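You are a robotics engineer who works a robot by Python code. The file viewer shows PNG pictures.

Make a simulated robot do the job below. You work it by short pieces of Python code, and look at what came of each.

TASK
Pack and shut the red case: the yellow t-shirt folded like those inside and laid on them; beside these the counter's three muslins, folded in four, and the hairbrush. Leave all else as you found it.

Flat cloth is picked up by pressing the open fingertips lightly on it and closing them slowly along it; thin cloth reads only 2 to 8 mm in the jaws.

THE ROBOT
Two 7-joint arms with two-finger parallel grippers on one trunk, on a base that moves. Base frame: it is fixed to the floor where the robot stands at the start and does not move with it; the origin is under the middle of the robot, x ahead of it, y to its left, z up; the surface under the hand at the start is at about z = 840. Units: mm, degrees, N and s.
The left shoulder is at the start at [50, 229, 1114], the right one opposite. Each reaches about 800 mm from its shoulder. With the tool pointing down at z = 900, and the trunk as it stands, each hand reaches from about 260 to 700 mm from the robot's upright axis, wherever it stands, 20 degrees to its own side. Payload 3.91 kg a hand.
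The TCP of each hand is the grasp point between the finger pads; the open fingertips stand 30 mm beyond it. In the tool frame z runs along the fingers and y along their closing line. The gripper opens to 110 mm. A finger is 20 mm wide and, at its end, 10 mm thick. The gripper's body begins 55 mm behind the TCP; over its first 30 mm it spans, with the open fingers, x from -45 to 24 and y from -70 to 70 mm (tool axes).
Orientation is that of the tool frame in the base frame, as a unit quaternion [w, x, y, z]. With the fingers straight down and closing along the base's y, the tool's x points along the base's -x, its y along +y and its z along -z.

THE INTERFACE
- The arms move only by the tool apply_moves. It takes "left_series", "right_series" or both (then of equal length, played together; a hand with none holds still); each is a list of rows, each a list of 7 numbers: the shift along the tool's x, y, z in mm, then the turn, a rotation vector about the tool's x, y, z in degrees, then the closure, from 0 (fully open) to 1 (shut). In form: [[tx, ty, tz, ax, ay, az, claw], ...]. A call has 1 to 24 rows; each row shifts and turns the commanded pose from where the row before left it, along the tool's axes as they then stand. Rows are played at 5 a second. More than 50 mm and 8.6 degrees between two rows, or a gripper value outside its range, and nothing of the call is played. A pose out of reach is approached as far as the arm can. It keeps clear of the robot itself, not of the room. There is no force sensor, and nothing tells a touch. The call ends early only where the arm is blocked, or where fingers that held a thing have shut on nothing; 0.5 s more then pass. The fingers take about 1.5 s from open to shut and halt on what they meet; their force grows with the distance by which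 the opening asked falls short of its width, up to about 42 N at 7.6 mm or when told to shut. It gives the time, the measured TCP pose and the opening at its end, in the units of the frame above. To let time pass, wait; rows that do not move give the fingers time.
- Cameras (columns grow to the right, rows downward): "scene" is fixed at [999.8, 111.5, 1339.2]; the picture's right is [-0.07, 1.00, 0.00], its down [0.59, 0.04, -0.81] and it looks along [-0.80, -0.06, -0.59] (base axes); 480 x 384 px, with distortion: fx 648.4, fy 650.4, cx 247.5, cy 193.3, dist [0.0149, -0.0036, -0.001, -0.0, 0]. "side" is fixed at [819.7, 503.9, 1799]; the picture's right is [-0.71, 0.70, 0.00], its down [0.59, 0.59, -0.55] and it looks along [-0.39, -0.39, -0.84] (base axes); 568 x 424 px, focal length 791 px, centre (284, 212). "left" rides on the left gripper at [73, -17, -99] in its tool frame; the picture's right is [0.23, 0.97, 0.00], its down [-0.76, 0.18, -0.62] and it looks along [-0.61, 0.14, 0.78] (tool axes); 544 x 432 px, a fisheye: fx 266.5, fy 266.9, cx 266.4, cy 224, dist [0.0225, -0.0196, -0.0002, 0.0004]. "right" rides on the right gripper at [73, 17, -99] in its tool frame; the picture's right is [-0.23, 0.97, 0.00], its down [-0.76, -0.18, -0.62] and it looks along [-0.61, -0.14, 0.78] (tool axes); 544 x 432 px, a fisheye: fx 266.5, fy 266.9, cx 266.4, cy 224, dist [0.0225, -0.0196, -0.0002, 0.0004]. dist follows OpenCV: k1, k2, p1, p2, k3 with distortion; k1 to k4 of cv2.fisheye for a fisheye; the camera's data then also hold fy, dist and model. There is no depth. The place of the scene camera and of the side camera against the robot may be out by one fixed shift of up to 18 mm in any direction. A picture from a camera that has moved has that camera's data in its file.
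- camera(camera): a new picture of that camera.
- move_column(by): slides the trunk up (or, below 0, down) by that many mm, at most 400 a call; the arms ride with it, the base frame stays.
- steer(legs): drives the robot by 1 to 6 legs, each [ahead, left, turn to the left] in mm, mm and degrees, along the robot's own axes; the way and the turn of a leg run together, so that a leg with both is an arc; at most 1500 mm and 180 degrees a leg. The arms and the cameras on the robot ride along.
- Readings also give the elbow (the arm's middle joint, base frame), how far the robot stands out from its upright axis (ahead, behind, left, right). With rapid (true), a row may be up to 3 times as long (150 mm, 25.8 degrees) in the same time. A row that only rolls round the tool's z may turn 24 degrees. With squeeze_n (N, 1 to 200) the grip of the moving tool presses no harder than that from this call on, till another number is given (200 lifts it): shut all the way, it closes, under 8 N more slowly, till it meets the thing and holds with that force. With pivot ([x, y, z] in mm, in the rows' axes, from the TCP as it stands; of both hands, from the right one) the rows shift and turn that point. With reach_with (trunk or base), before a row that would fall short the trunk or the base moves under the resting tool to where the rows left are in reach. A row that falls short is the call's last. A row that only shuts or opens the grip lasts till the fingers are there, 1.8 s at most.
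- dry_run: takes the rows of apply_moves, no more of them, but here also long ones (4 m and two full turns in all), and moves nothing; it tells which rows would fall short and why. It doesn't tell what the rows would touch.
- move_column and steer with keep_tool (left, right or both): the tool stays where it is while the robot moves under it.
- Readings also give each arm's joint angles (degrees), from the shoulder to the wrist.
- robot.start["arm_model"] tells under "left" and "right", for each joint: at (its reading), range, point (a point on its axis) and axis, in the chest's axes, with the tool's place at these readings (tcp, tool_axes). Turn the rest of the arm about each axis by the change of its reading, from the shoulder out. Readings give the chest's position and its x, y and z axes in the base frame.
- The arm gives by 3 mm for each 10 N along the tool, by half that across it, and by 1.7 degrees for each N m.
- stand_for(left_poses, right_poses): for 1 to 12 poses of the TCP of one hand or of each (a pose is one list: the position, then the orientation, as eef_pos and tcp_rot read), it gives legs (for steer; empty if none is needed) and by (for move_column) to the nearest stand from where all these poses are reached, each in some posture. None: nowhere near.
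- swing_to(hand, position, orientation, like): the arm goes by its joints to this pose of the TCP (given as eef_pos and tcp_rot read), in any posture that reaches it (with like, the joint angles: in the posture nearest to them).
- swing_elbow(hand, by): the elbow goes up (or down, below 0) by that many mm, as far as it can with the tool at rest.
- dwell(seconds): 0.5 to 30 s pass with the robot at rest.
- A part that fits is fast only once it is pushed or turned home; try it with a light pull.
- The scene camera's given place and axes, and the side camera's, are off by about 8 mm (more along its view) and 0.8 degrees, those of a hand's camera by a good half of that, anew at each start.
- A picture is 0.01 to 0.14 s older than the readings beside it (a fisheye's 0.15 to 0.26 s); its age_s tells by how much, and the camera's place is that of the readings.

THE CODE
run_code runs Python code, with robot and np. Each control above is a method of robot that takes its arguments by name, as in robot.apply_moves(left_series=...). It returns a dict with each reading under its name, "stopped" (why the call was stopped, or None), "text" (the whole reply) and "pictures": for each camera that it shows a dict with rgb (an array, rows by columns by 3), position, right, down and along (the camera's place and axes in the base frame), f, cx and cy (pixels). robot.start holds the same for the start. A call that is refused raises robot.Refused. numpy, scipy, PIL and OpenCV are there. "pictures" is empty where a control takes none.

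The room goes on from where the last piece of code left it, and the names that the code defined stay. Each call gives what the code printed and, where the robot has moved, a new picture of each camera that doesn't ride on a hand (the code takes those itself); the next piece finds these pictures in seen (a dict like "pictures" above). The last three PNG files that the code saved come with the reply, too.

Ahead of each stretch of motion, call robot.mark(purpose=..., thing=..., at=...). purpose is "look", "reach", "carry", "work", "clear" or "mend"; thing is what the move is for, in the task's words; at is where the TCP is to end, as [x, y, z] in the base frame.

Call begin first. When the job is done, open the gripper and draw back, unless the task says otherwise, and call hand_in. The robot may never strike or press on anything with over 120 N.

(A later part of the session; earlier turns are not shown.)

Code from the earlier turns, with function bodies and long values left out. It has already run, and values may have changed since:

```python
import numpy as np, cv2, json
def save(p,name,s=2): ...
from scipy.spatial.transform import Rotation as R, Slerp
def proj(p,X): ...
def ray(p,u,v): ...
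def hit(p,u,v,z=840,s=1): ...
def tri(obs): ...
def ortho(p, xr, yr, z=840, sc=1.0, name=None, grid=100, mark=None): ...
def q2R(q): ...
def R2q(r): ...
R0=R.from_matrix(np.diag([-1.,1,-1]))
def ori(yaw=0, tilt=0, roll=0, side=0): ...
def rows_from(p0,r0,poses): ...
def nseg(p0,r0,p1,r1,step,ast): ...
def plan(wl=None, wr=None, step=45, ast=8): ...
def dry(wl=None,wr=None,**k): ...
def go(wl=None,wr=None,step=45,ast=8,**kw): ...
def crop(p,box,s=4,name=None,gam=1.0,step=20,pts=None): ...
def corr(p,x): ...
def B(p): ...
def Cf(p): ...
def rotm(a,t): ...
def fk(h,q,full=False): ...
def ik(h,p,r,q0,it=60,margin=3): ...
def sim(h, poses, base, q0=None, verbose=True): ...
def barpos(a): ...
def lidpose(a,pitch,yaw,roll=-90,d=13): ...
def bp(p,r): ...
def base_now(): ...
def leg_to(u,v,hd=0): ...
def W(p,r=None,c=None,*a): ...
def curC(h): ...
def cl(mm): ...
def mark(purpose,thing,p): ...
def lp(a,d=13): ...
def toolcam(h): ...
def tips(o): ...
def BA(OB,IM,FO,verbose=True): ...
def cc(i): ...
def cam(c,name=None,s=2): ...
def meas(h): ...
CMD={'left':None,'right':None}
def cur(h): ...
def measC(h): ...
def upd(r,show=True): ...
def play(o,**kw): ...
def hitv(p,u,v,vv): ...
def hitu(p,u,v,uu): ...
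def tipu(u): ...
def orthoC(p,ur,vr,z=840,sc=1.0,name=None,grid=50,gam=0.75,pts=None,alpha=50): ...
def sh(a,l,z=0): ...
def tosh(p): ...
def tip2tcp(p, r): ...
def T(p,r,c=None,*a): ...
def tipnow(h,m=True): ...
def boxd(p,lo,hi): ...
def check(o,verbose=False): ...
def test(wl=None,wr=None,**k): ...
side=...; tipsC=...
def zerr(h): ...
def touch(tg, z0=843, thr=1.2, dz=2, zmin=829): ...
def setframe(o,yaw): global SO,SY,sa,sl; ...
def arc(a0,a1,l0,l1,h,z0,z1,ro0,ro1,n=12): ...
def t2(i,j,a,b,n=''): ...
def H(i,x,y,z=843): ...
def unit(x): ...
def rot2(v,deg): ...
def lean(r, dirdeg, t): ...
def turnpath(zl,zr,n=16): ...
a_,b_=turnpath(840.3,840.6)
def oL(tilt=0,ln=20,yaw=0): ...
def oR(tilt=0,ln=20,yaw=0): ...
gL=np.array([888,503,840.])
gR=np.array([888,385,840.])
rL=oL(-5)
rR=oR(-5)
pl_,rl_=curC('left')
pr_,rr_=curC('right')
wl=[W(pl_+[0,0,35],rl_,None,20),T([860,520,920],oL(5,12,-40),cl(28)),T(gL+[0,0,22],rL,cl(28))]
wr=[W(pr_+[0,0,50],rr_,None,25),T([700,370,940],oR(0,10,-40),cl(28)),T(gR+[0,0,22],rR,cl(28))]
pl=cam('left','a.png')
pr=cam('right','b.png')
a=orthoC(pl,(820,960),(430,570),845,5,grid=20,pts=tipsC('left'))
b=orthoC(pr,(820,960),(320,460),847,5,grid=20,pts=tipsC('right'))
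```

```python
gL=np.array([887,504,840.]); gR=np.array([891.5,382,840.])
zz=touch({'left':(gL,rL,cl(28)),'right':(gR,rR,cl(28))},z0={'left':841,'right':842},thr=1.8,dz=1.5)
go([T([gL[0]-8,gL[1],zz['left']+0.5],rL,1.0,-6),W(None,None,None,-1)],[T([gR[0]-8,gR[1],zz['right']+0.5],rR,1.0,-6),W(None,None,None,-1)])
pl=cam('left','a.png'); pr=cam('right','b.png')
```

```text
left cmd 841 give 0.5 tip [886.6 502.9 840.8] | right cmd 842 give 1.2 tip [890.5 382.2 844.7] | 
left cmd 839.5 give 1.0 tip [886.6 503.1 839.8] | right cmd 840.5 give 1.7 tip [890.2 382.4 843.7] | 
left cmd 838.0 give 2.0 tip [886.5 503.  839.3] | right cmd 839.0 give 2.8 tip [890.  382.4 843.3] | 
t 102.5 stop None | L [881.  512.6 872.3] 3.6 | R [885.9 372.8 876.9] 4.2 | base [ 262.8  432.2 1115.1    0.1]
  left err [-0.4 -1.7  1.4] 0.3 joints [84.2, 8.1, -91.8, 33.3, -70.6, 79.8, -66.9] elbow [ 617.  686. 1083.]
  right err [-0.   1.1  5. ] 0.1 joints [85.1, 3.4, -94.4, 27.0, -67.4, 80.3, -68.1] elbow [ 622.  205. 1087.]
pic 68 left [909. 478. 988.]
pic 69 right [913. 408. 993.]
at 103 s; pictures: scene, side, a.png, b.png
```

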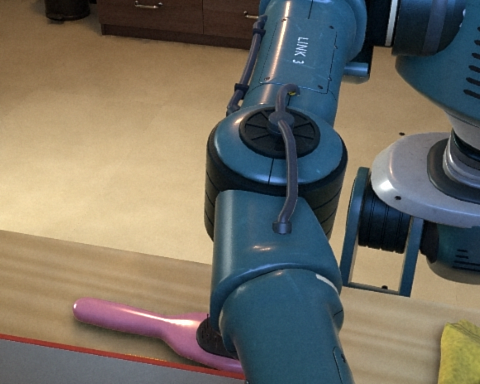

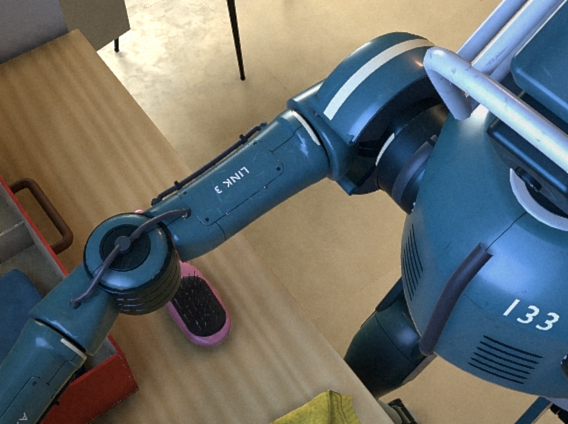

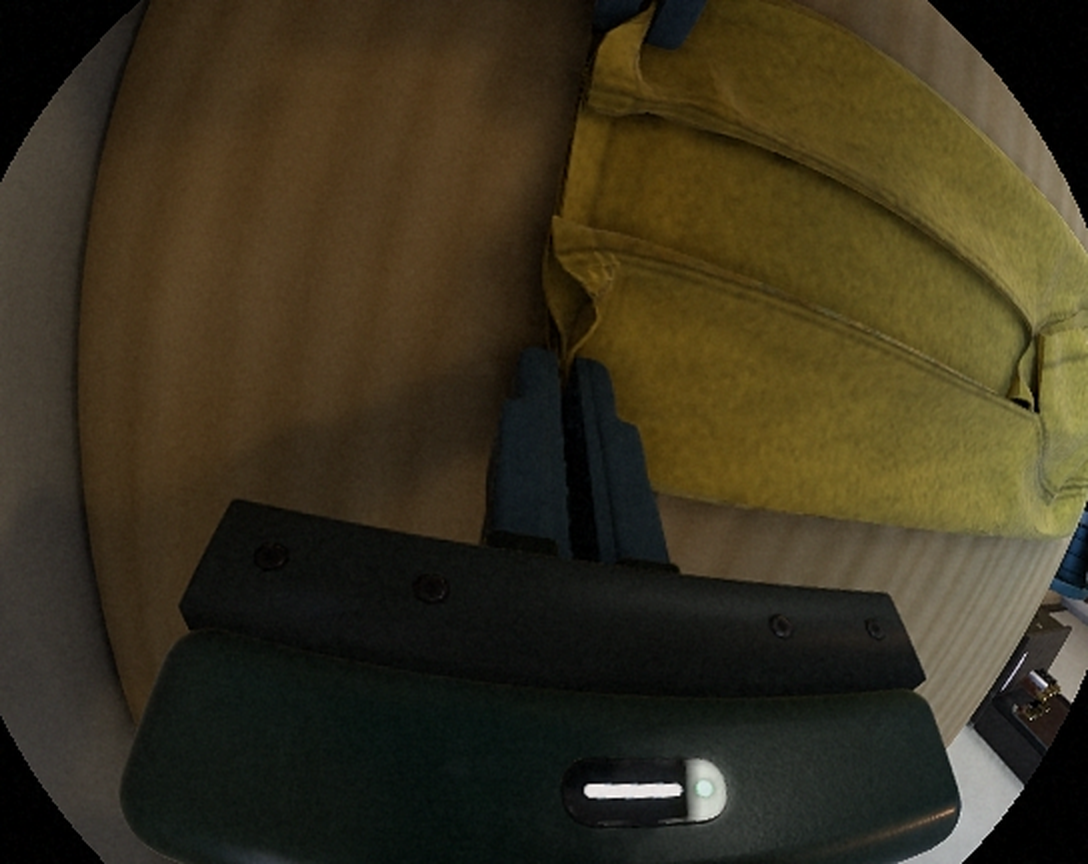

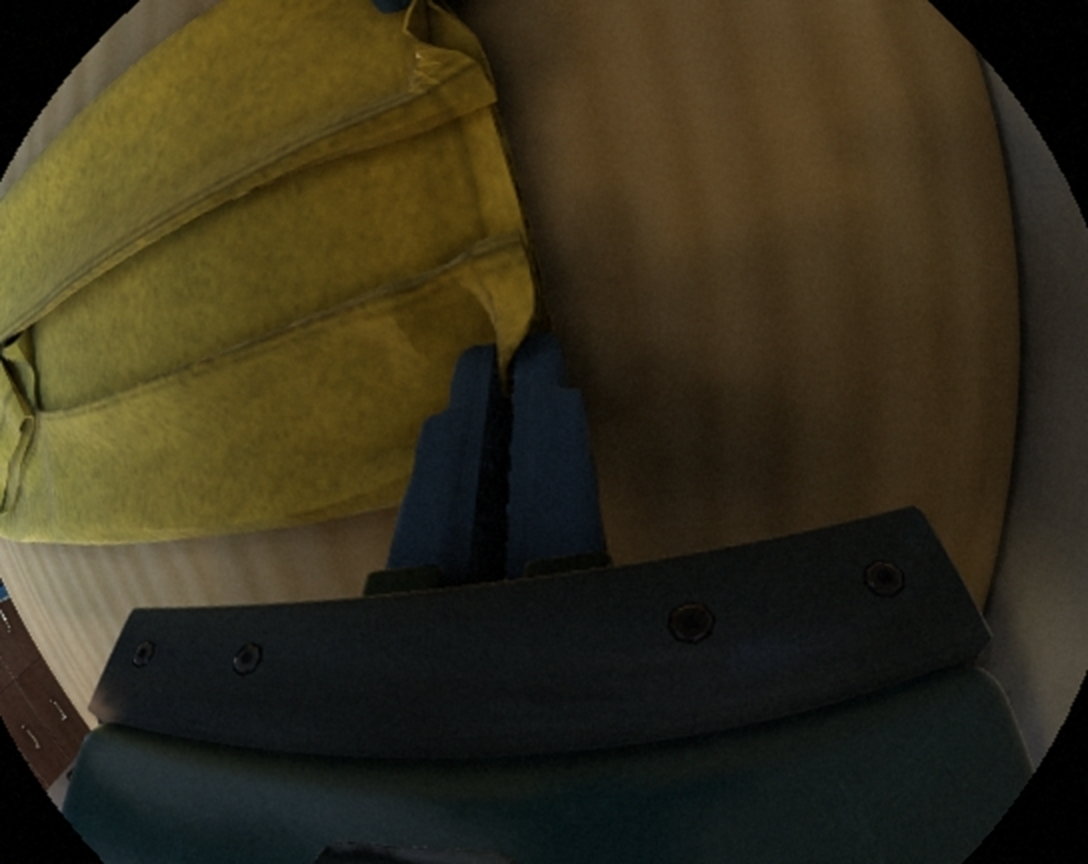

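```python
wl=[T([872,504,900],oL(5),None,20),T([868,504,1035],oL(20),None,28)]
wr=[T([875,381,900],oR(5),None,20),T([871,381,1035],oR(20),None,28)]
if test(wl,wr):
    mark('work','yellow t-shirt',Cf(wr[-1][0]))
    go(wl,wr)
    pl=cam('left','a.png'); pr=cam('right','b.png')
    a=orthoC(pl,(440,900),(320,600),844,1.8,grid=20); b=orthoC(pr,(440,900),(290,570),844,1.8,grid=20)
    side([a,b],'c.png')
```

```text
left ik 0.1 case 235 (row 0) lid 237 wall/counter 79 q [104.  28. -90.  76. -80.  71. -45.]
right ik 0.2 case 64 (row 0) lid 57 wall/counter 80 q [106.  25. -94.  74. -78.  69. -44.]
hands apart 35 (row 0)
9 rows: every row is in reach
t 104.9 stop None | L [ 858.3  512.5 1067.3] 3.6 | R [ 861.2  371.  1070.5] 4.2 | base [ 262.8  432.2 1114.8    0.1]
  left err [-0.1 -1.8 -0.8] 0.3 joints [105.6, 26.9, -92.7, 74.6, -78.3, 70.1, -45.5] elbow [ 585.  784. 1191.]
  right err [-0.1  0.2  2.4] 0.4 joints [107.2, 24.2, -95.1, 72.7, -76.4, 68.9, -44.5] elbow [ 590.   95. 1200.]
pic 70 left [ 835.  477. 1184.]
pic 71 right [ 837.  406. 1187.]
at 106 s; pictures: scene, side, a.png, b.png, c.png
```

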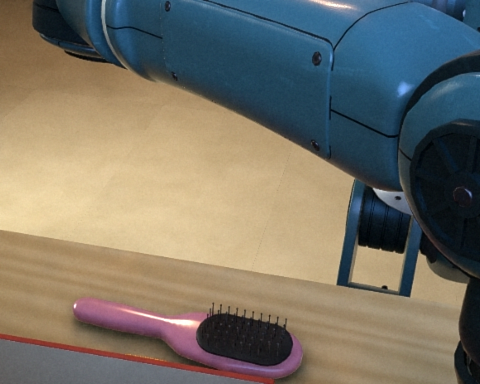

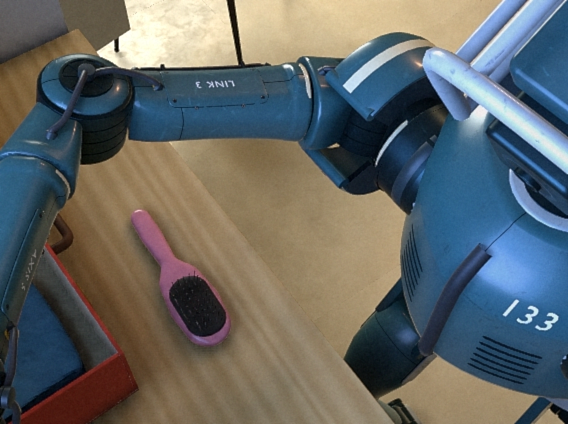

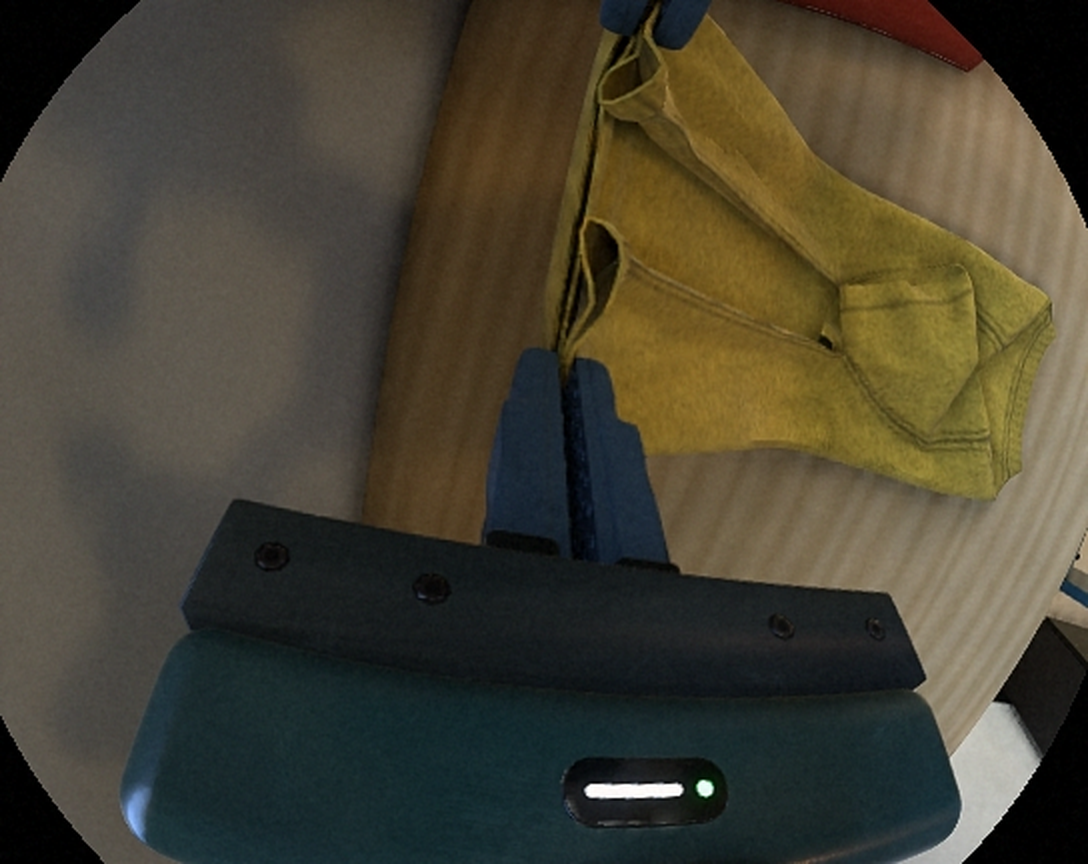

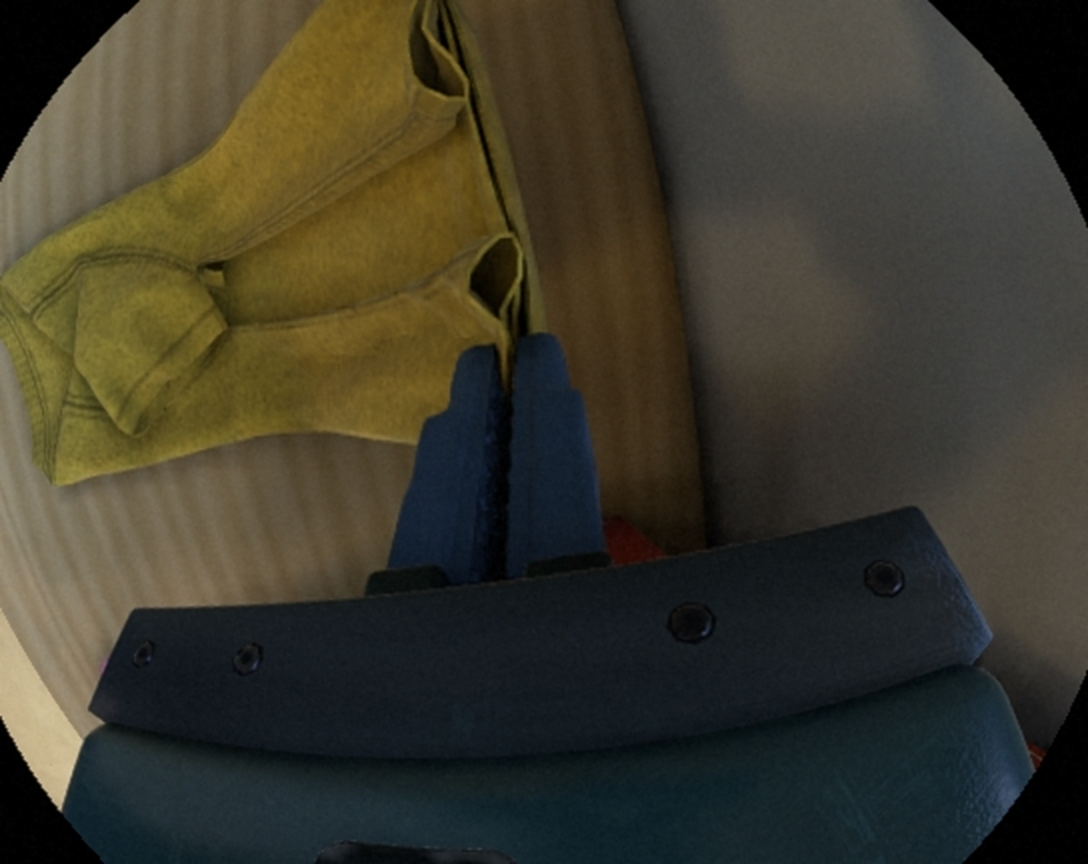

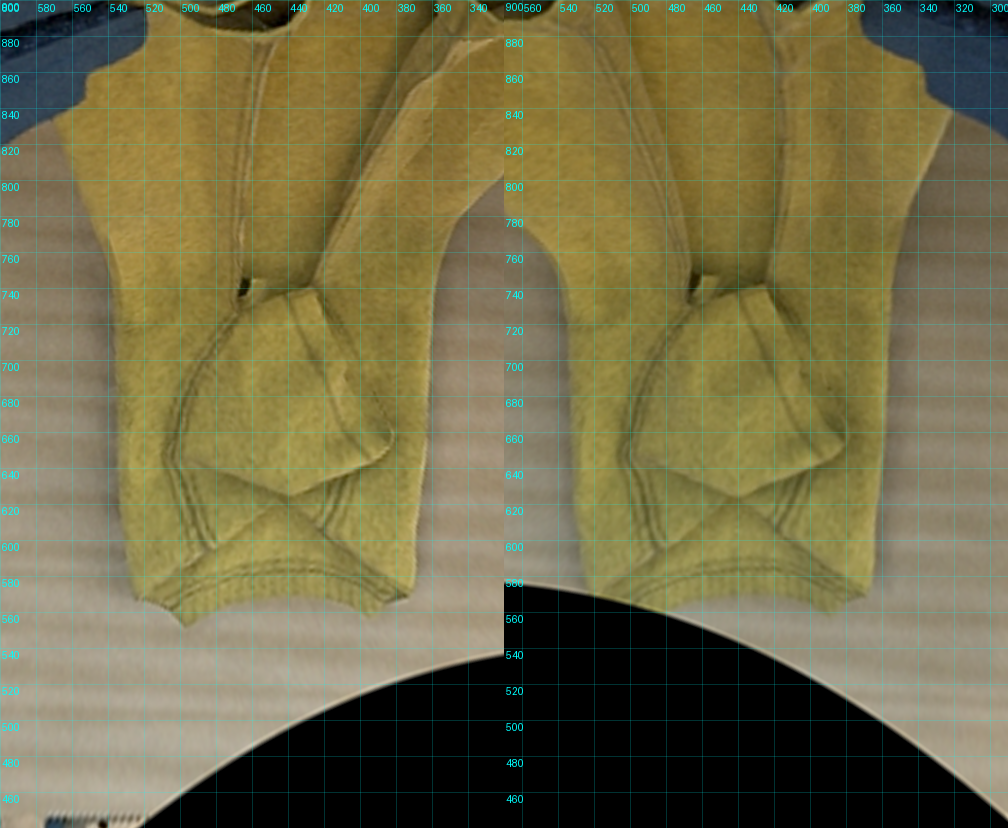

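```python
wl=[T([776,510,1060],oL(20),None,-4),T([586,510,859],oL(15),None,-11)]
wr=[T([779,386,1060],oR(20),None,-4),T([589,386,859],oR(15),None,-11)]
if test(wl,wr):
    mark('work','yellow t-shirt',Cf(wr[-1][0]))
    go(wl,wr)
    pl=cam('left','a.png'); pr=cam('right','b.png')
    a=orthoC(pl,(520,840),(320,600),855,2.4,grid=20); b=orthoC(pr,(520,840),(290,570),855,2.4,grid=20)
    side([a,b],'c.png')
```

```text
left ik 2.6 case 254 (row 14) lid 268 wall/counter 69 q [  94.   48. -107.  141. -116.   60.    7.]
right ik 0.0 case 84 (row 14) lid 107 wall/counter 69 q [  99.   39. -111.  139. -118.   58.   15.]
hands apart 36 (row 14)
15 rows: every row is in reach
t 109.0 stop None | L [578.4 519.2 891.1] 3.6 | R [580.8 377.  894.6] 4.2 | base [ 262.8  432.2 1114.2    0.1]
  left err [-0.3 -1.1 -1. ] 0.2 joints [94.8, 47.7, -107.9, 141.3, -117.3, 60.0, 7.5] elbow [ 531.  878. 1126.]
  right err [-0.9  1.2  2.5] 0.4 joints [99.5, 39.0, -111.0, 138.7, -116.7, 57.9, 15.5] elbow [ 563.   24. 1149.]
pic 72 left [ 565.  484. 1010.]
pic 73 right [ 568.  412. 1014.]
at 110 s; pictures: scene, side, a.png, b.png, c.png
```

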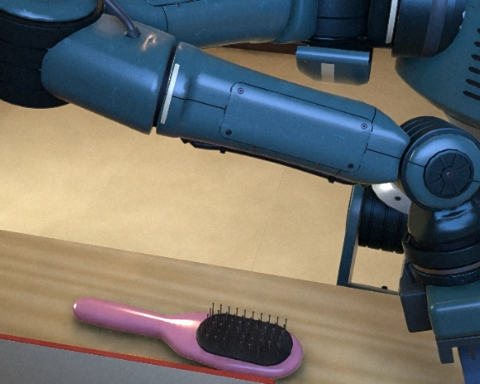

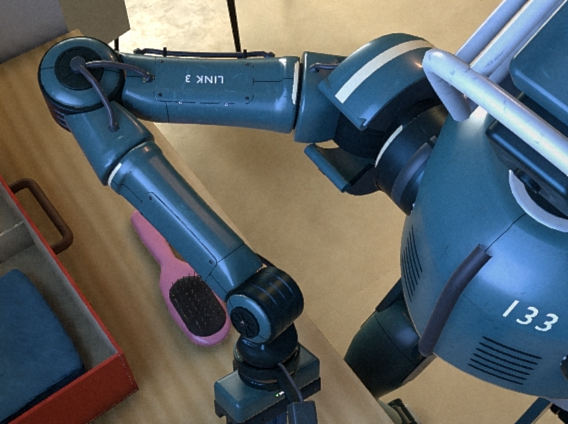

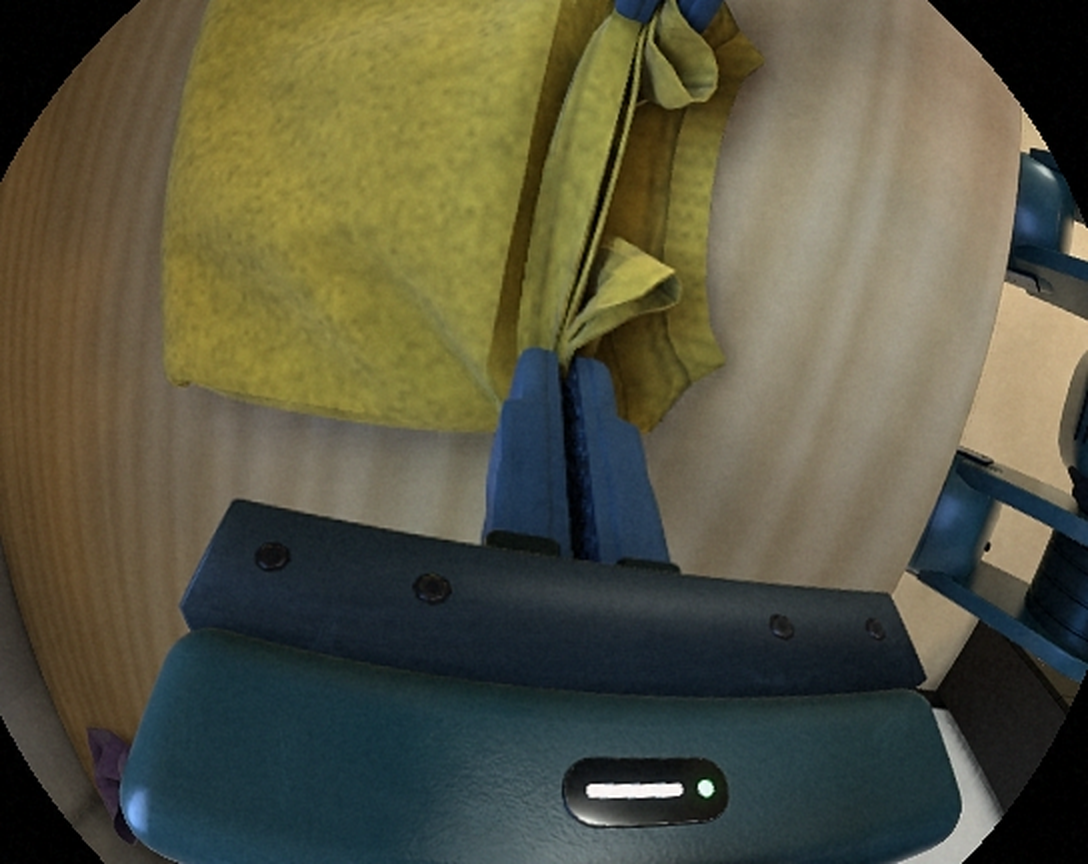

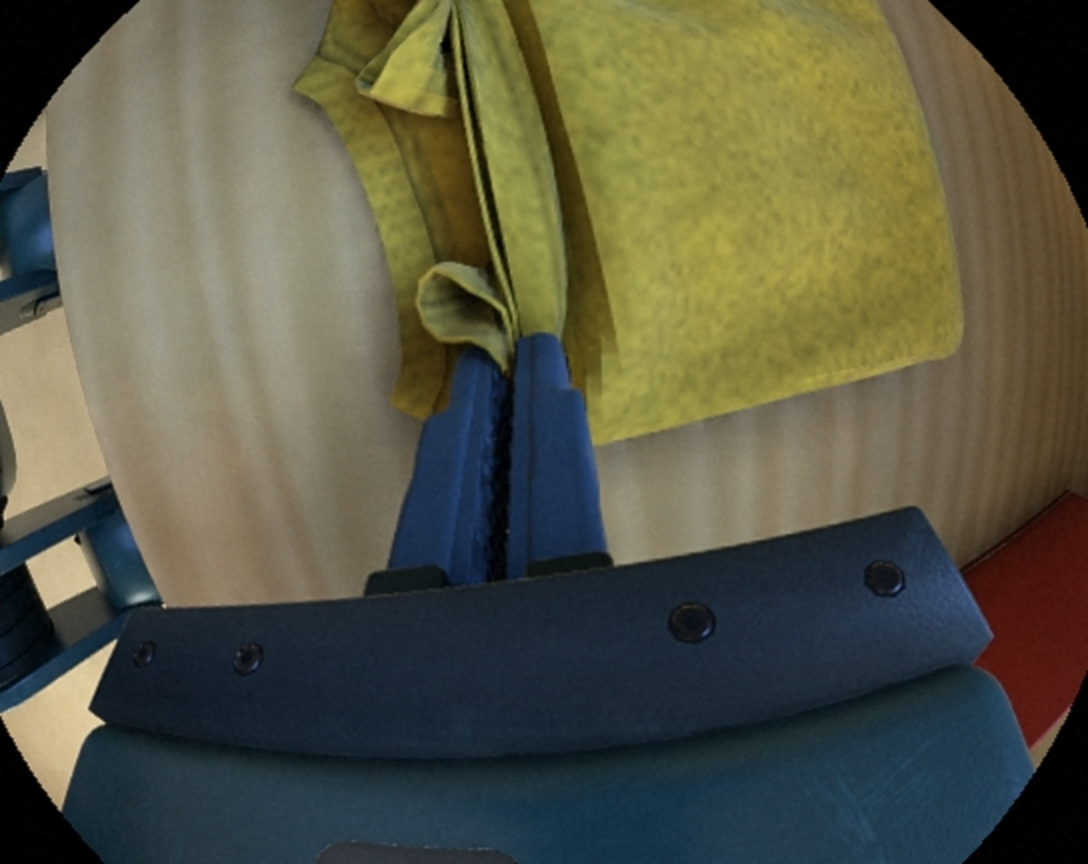

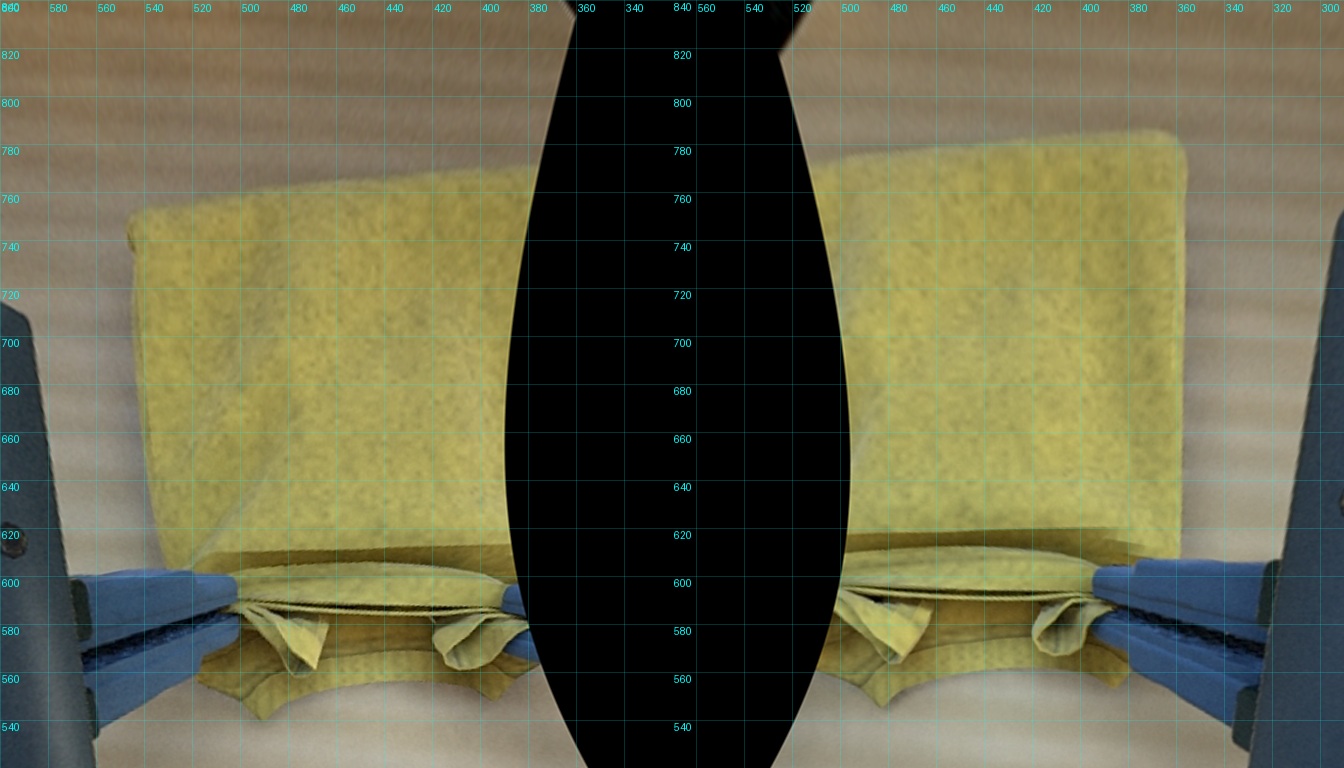

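```python
wl=[T([585,510,861],oL(13),cl(16),-2),T([556,510,860],oL(3),cl(16),-3),T([560,510,910],oL(3),cl(30),-2),T([740,512,925],oL(0),cl(40))]
wr=[T([588,386,861],oR(13),cl(16),-2),T([559,386,860],oR(3),cl(16),-3),T([563,386,910],oR(3),cl(30),-2),T([755,388,925],oR(0),cl(40))]
if test(wl,wr):
    mark('reach','yellow t-shirt',Cf(wr[-1][0]))
    go(wl,wr)
    pl=cam('left','a.png'); pr=cam('right','b.png')
    a=orthoC(pl,(520,840),(320,600),855,2.4,grid=20,pts=tipsC('left')); b=orthoC(pr,(520,840),(290,570),855,2.4,grid=20,pts=tipsC('right'))
    side([a,b],'c.png')
```

```text
left ik 0.8 case 255 (row 0) lid 305 wall/counter 71 q [ 99.  37. -98.  97. -73.  70. -33.]
right ik 0.1 case 82 (row 4) lid 153 wall/counter 71 q [ 101.   30. -101.   91.  -70.   67.  -33.]
hands apart 36 (row 0)
12 rows: every row is in reach
t 112.6 stop None | L [740.2 521.  956.2] 40.8 | R [754.8 378.6 958.9] 40.6 | base [ 262.8  432.2 1114.2    0.1]
  left err [ 0.2 -1.2 -0.4] 0.2 joints [98.2, 36.8, -97.4, 96.1, -72.5, 70.0, -33.9] elbow [ 566.  832. 1149.]
  right err [-0.2  0.9  2.3] 0.3 joints [99.8, 30.1, -99.4, 90.4, -70.4, 68.5, -33.1] elbow [ 587.   66. 1158.]
pic 74 left [ 758.  486. 1074.]
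pic 75 right [ 772.  413. 1077.]
at 113 s; pictures: scene, side, a.png, b.png, c.png
```

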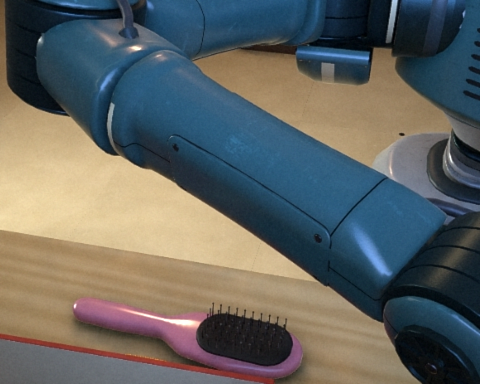

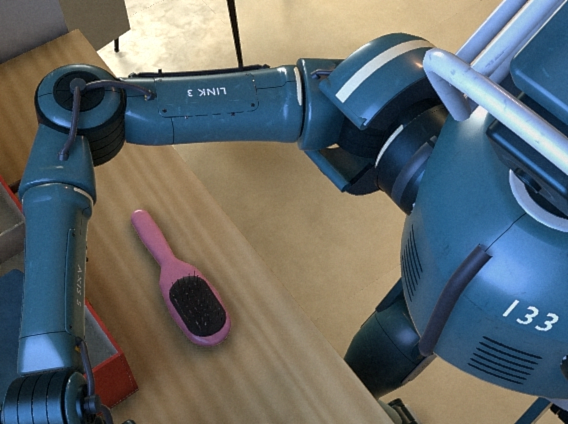

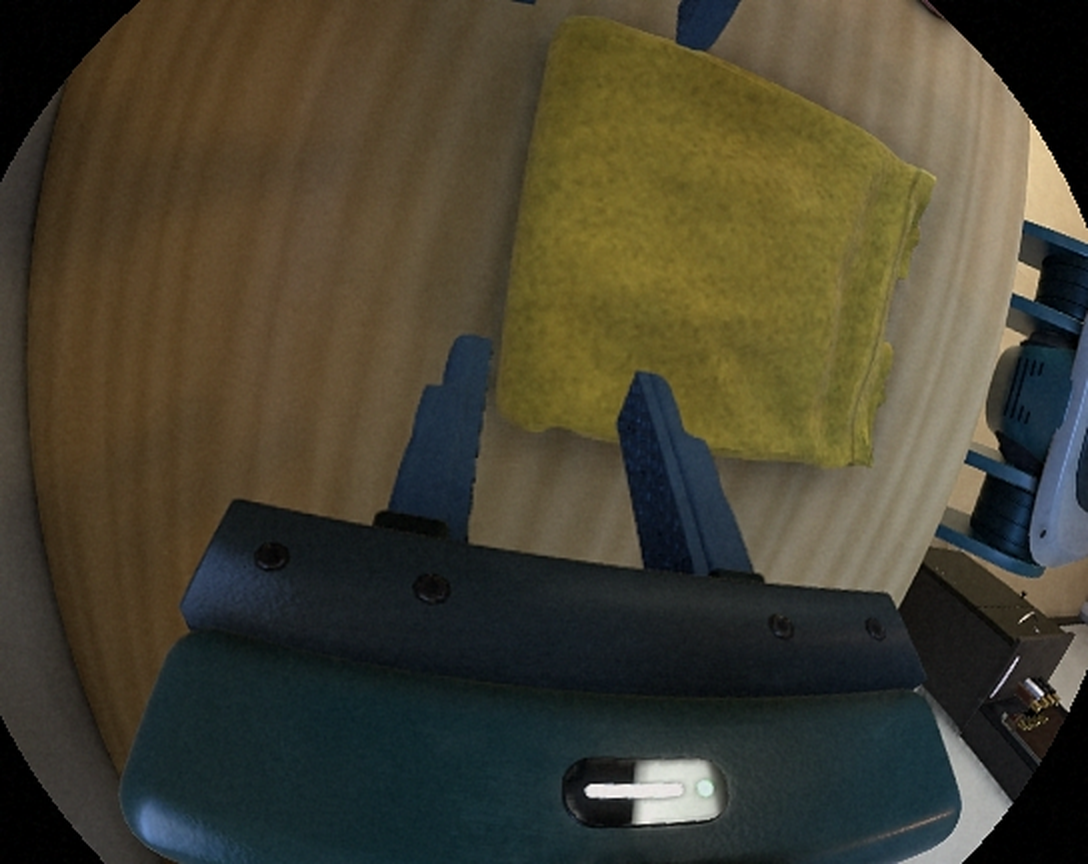

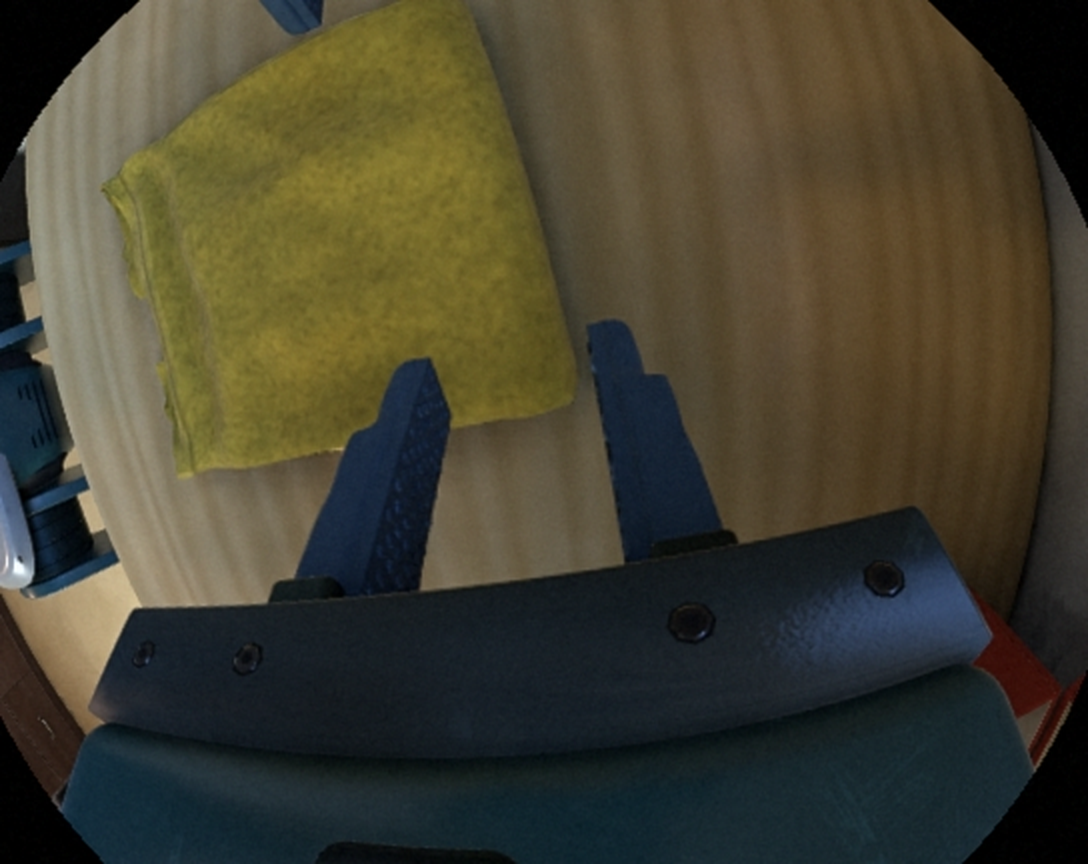

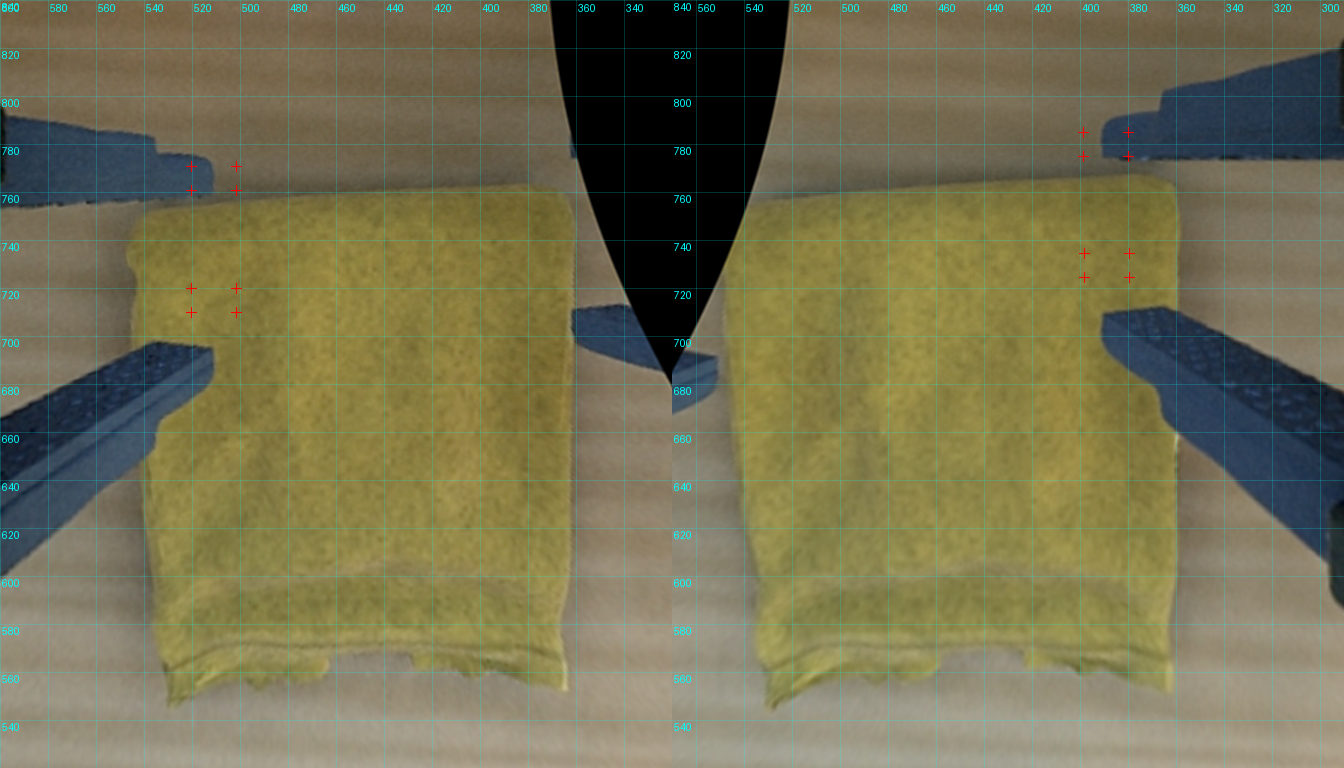

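```python
gL=np.array([744,513,840.]); gR=np.array([754,391,840.]); rL=oL(-6,20,3); rR=oR(-6,20,3)
go([T([gL[0],gL[1],868],rL,cl(33),30)],[T([gR[0],gR[1],868],rR,cl(33),30)])
zz=touch({'left':(gL,rL,cl(33)),'right':(gR,rR,cl(33))},z0={'left':843,'right':843},thr=1.6,dz=2)
go([T([gL[0]-7,gL[1],zz['left']+0.5],rL,1.0,-6),W(None,None,None,-1)],[T([gR[0]-7,gR[1],zz['right']+0.5],rR,1.0,-6),W(None,None,None,-1)])
pl=cam('left','a.png'); pr=cam('right','b.png')
```

```text
t 113.4 stop None | L [746.4 521.8 900. ] 32.8 | R [756.  381.1 902.8] 32.6 | base [ 262.8  432.2 1114.2    0.1]
  left err [-0.  -1.6 -0.5] 0.4 joints [91.8, 34.5, -99.1, 90.3, -72.2, 68.3, -35.2] elbow [ 576.  821. 1119.]
  right err [-1.5  0.2  2.3] 0.5 joints [92.7, 27.1, -100.2, 83.7, -68.8, 69.0, -40.3] elbow [ 597.   80. 1124.]
left cmd 843 give 1.9 tip [743.4 511.9 844.5] | right cmd 843 give 1.9 tip [753.4 391.5 847.2] | 
t 116.1 stop None | L [740.6 522.6 877.6] 6.8 | R [750.  382.3 880.8] 8.1 | base [ 262.8  432.2 1114.5    0.1]
  left err [ 1.2 -0.8  1.6] 0.2 joints [90.5, 34.8, -101.3, 91.3, -73.3, 65.0, -34.9] elbow [ 575.  822. 1113.]
  right err [-0.4  1.4  4.8] 0.5 joints [90.6, 27.3, -101.2, 84.7, -70.6, 66.4, -39.8] elbow [ 597.   79. 1113.]
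pic 76 left [772. 489. 993.]
pic 77 right [777. 418. 997.]
at 118 s; pictures: scene, side, a.png, b.png
```

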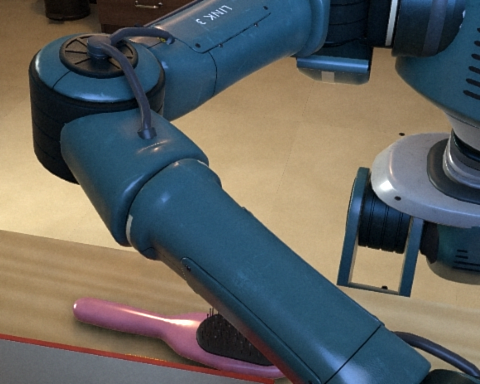

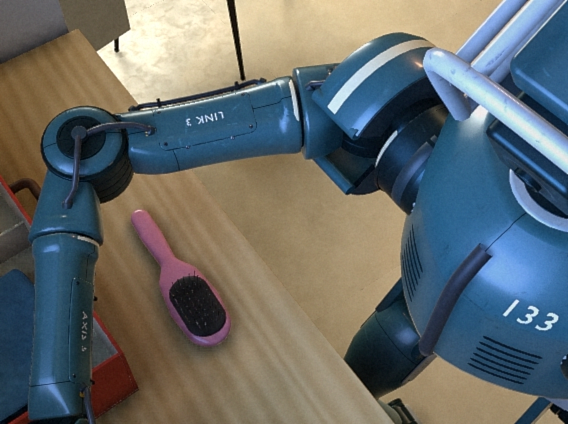

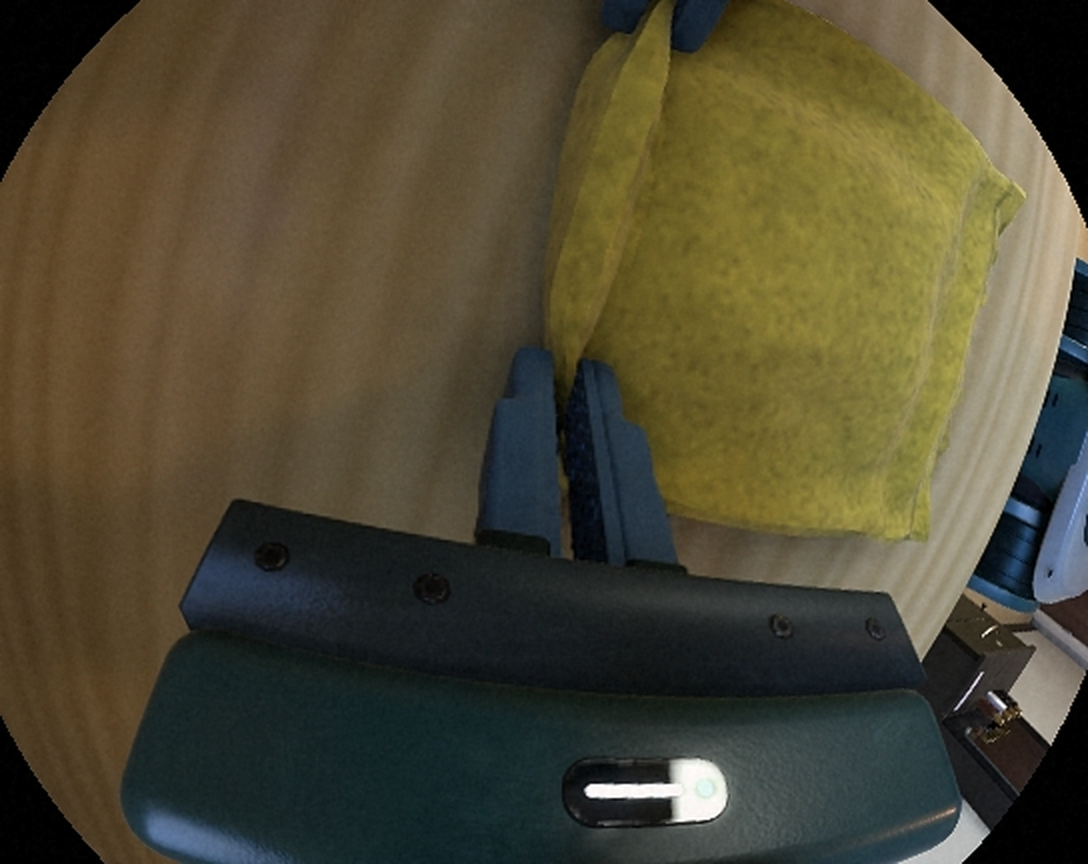

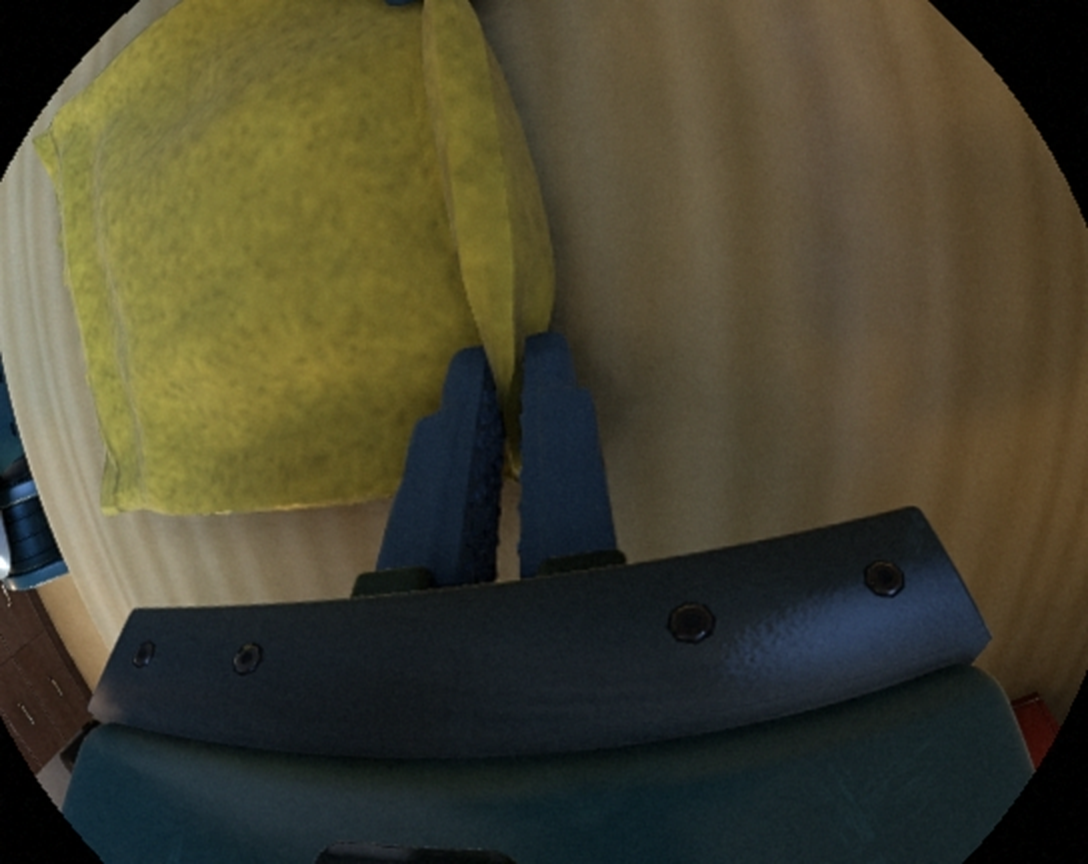

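```python
wl=[T([725,513,900],oL(0,20,3),None,22),T([680,513,1000],oL(8,20,1),None,25),T([668,513,1075],oL(14,20,0),None,20),T([700,513,1195],oL(22,20,0),None,28)]
wr=[T([735,391,900],oR(0,20,3),None,22),T([685,391,1000],oR(8,20,1),None,25),T([670,391,1075],oR(14,20,0),None,20),T([701,391,1195],oR(22,20,0),None,28)]
if test(wl,wr):
    mark('carry','yellow t-shirt',[712,27,940])
    go(wl,wr)
    pl=cam('left','a.png'); pr=cam('right','b.png')
```

```text
left ik 0.0 case 247 (row 0) lid 305 wall/counter 86 q [127.  39. -84. 100. -66.  85. -26.]
right ik 0.0 case 75 (row 0) lid 156 wall/counter 86 q [128.  33. -85.  97. -67.  83. -23.]
hands apart 35 (row 16)
17 rows: every row is in reach
t 123.8 stop None | L [ 689.   522.2 1227.4] 6.5 | R [ 690.3  381.  1230.1] 7.4 | base [ 262.8  432.2 1114.9    0.1]
  left err [-0.5 -1.1 -0.7] 0.2 joints [126.8, 38.4, -83.5, 99.5, -66.7, 85.2, -26.1] elbow [ 512.  839. 1269.]
  right err [-0.2  0.3  2. ] 0.1 joints [128.9, 32.4, -85.9, 96.8, -66.2, 82.8, -23.0] elbow [ 524.   54. 1287.]
pic 78 left [ 661.  488. 1343.]
pic 79 right [ 662.  416. 1346.]
at 126 s; pictures: scene, side, a.png, b.png
```

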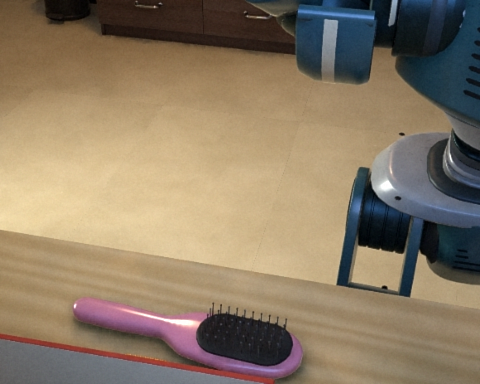

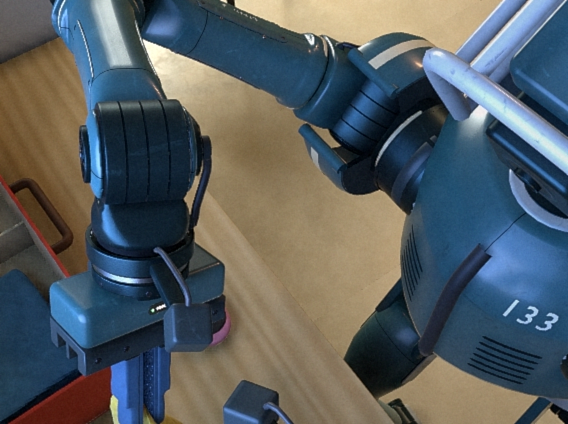

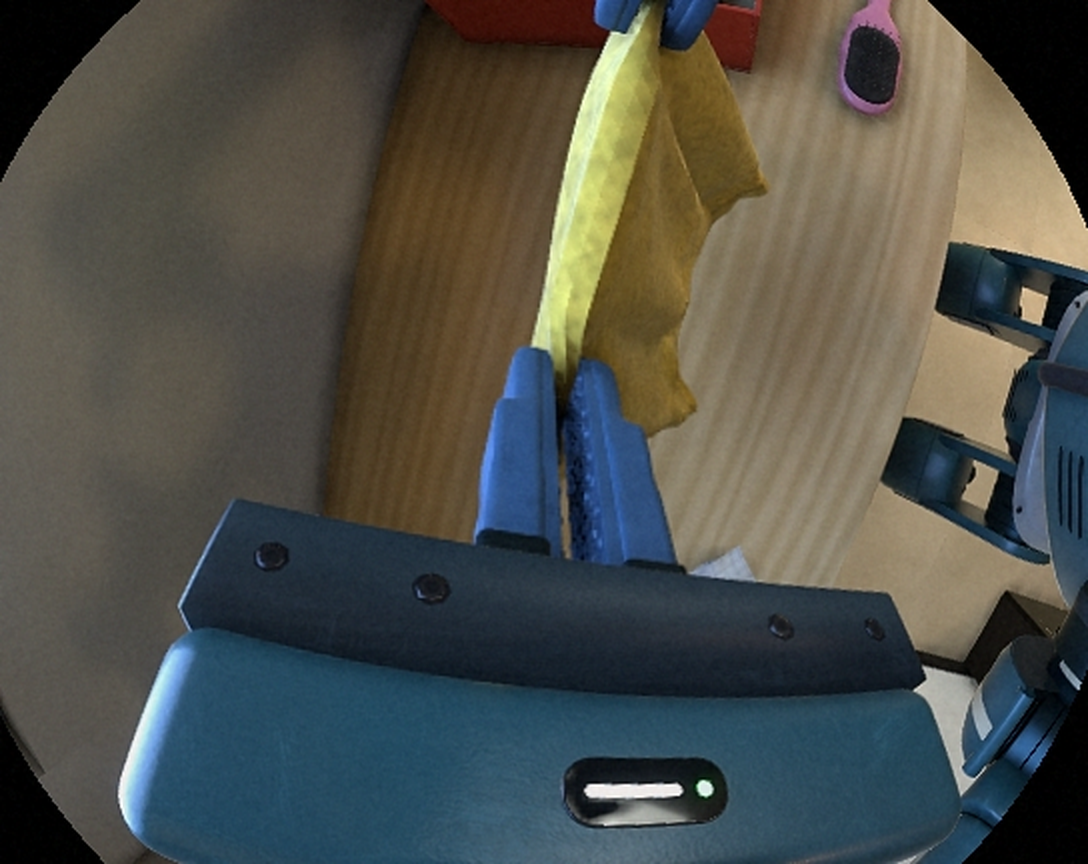

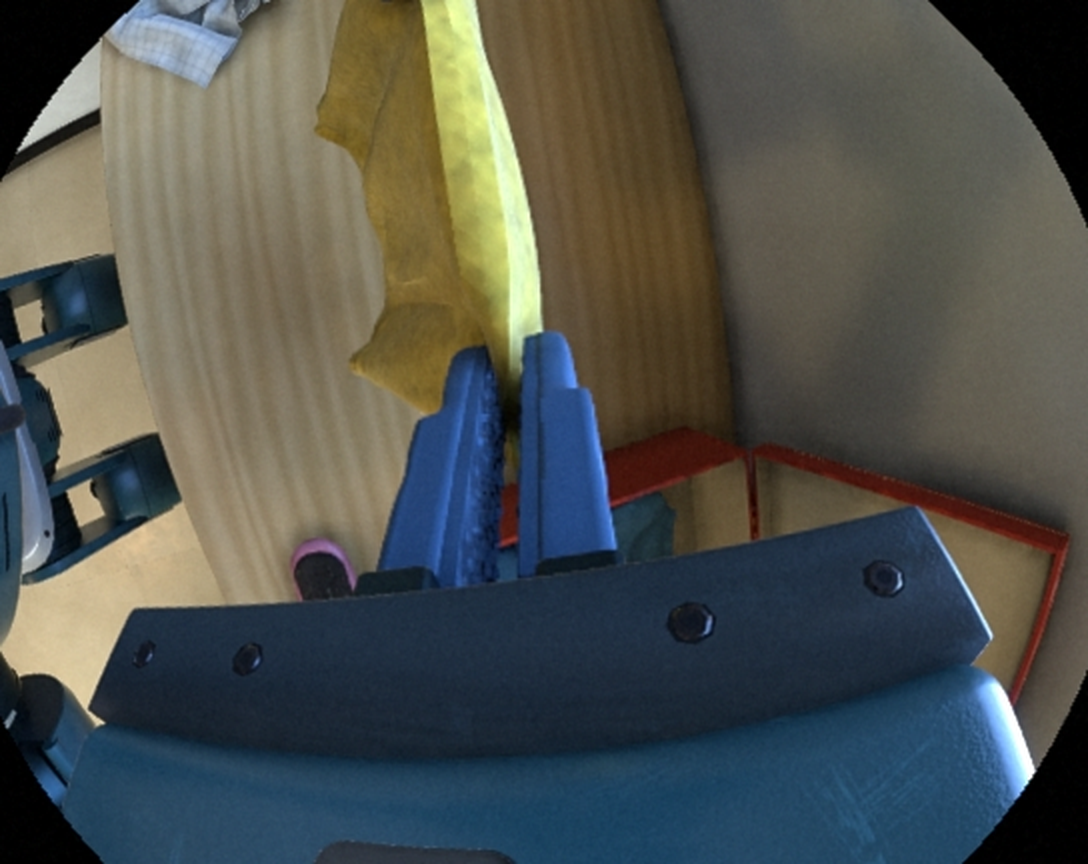

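```python
a=t2(78,79,(765/2,190/2),(352/2,368/2),'hem R'); b=t2(78,79,(695/2,408/2),(317/2,130/2),'hem L')
def drive(u,v,hd=0,**k):
    r=upd(robot.steer(legs=[leg_to(u,v,hd)],**k)); CMD['left']=CMD['right']=None
    if r['stopped']: print(r['text'])
    return r
if min(a[2],b[2])>970:
    drive(268,150)
    pl=cam('left','a.png'); pr=cam('right','b.png')
    print(tipnow('left'),tipnow('right'))
```

```text
hem R [645.6 387.7 992.7] 4.3
hem L [ 656.1  537.  1013. ] 5.3
t 129.0 stop None | L [ 694.6  242.4 1227.3] 6.5 | R [ 695.7  101.  1229.8] 7.4 | base [ 264.3  152.1 1114.7    0.2]
pic 80 left [ 667.  207. 1343.]
pic 81 right [ 668.  136. 1345.]
[ 705.16362162  232.13541112 1194.2459657 ] [ 706.285147    111.24682861 1196.74491823]
at 130 s; pictures: scene, side, a.png, b.png
```

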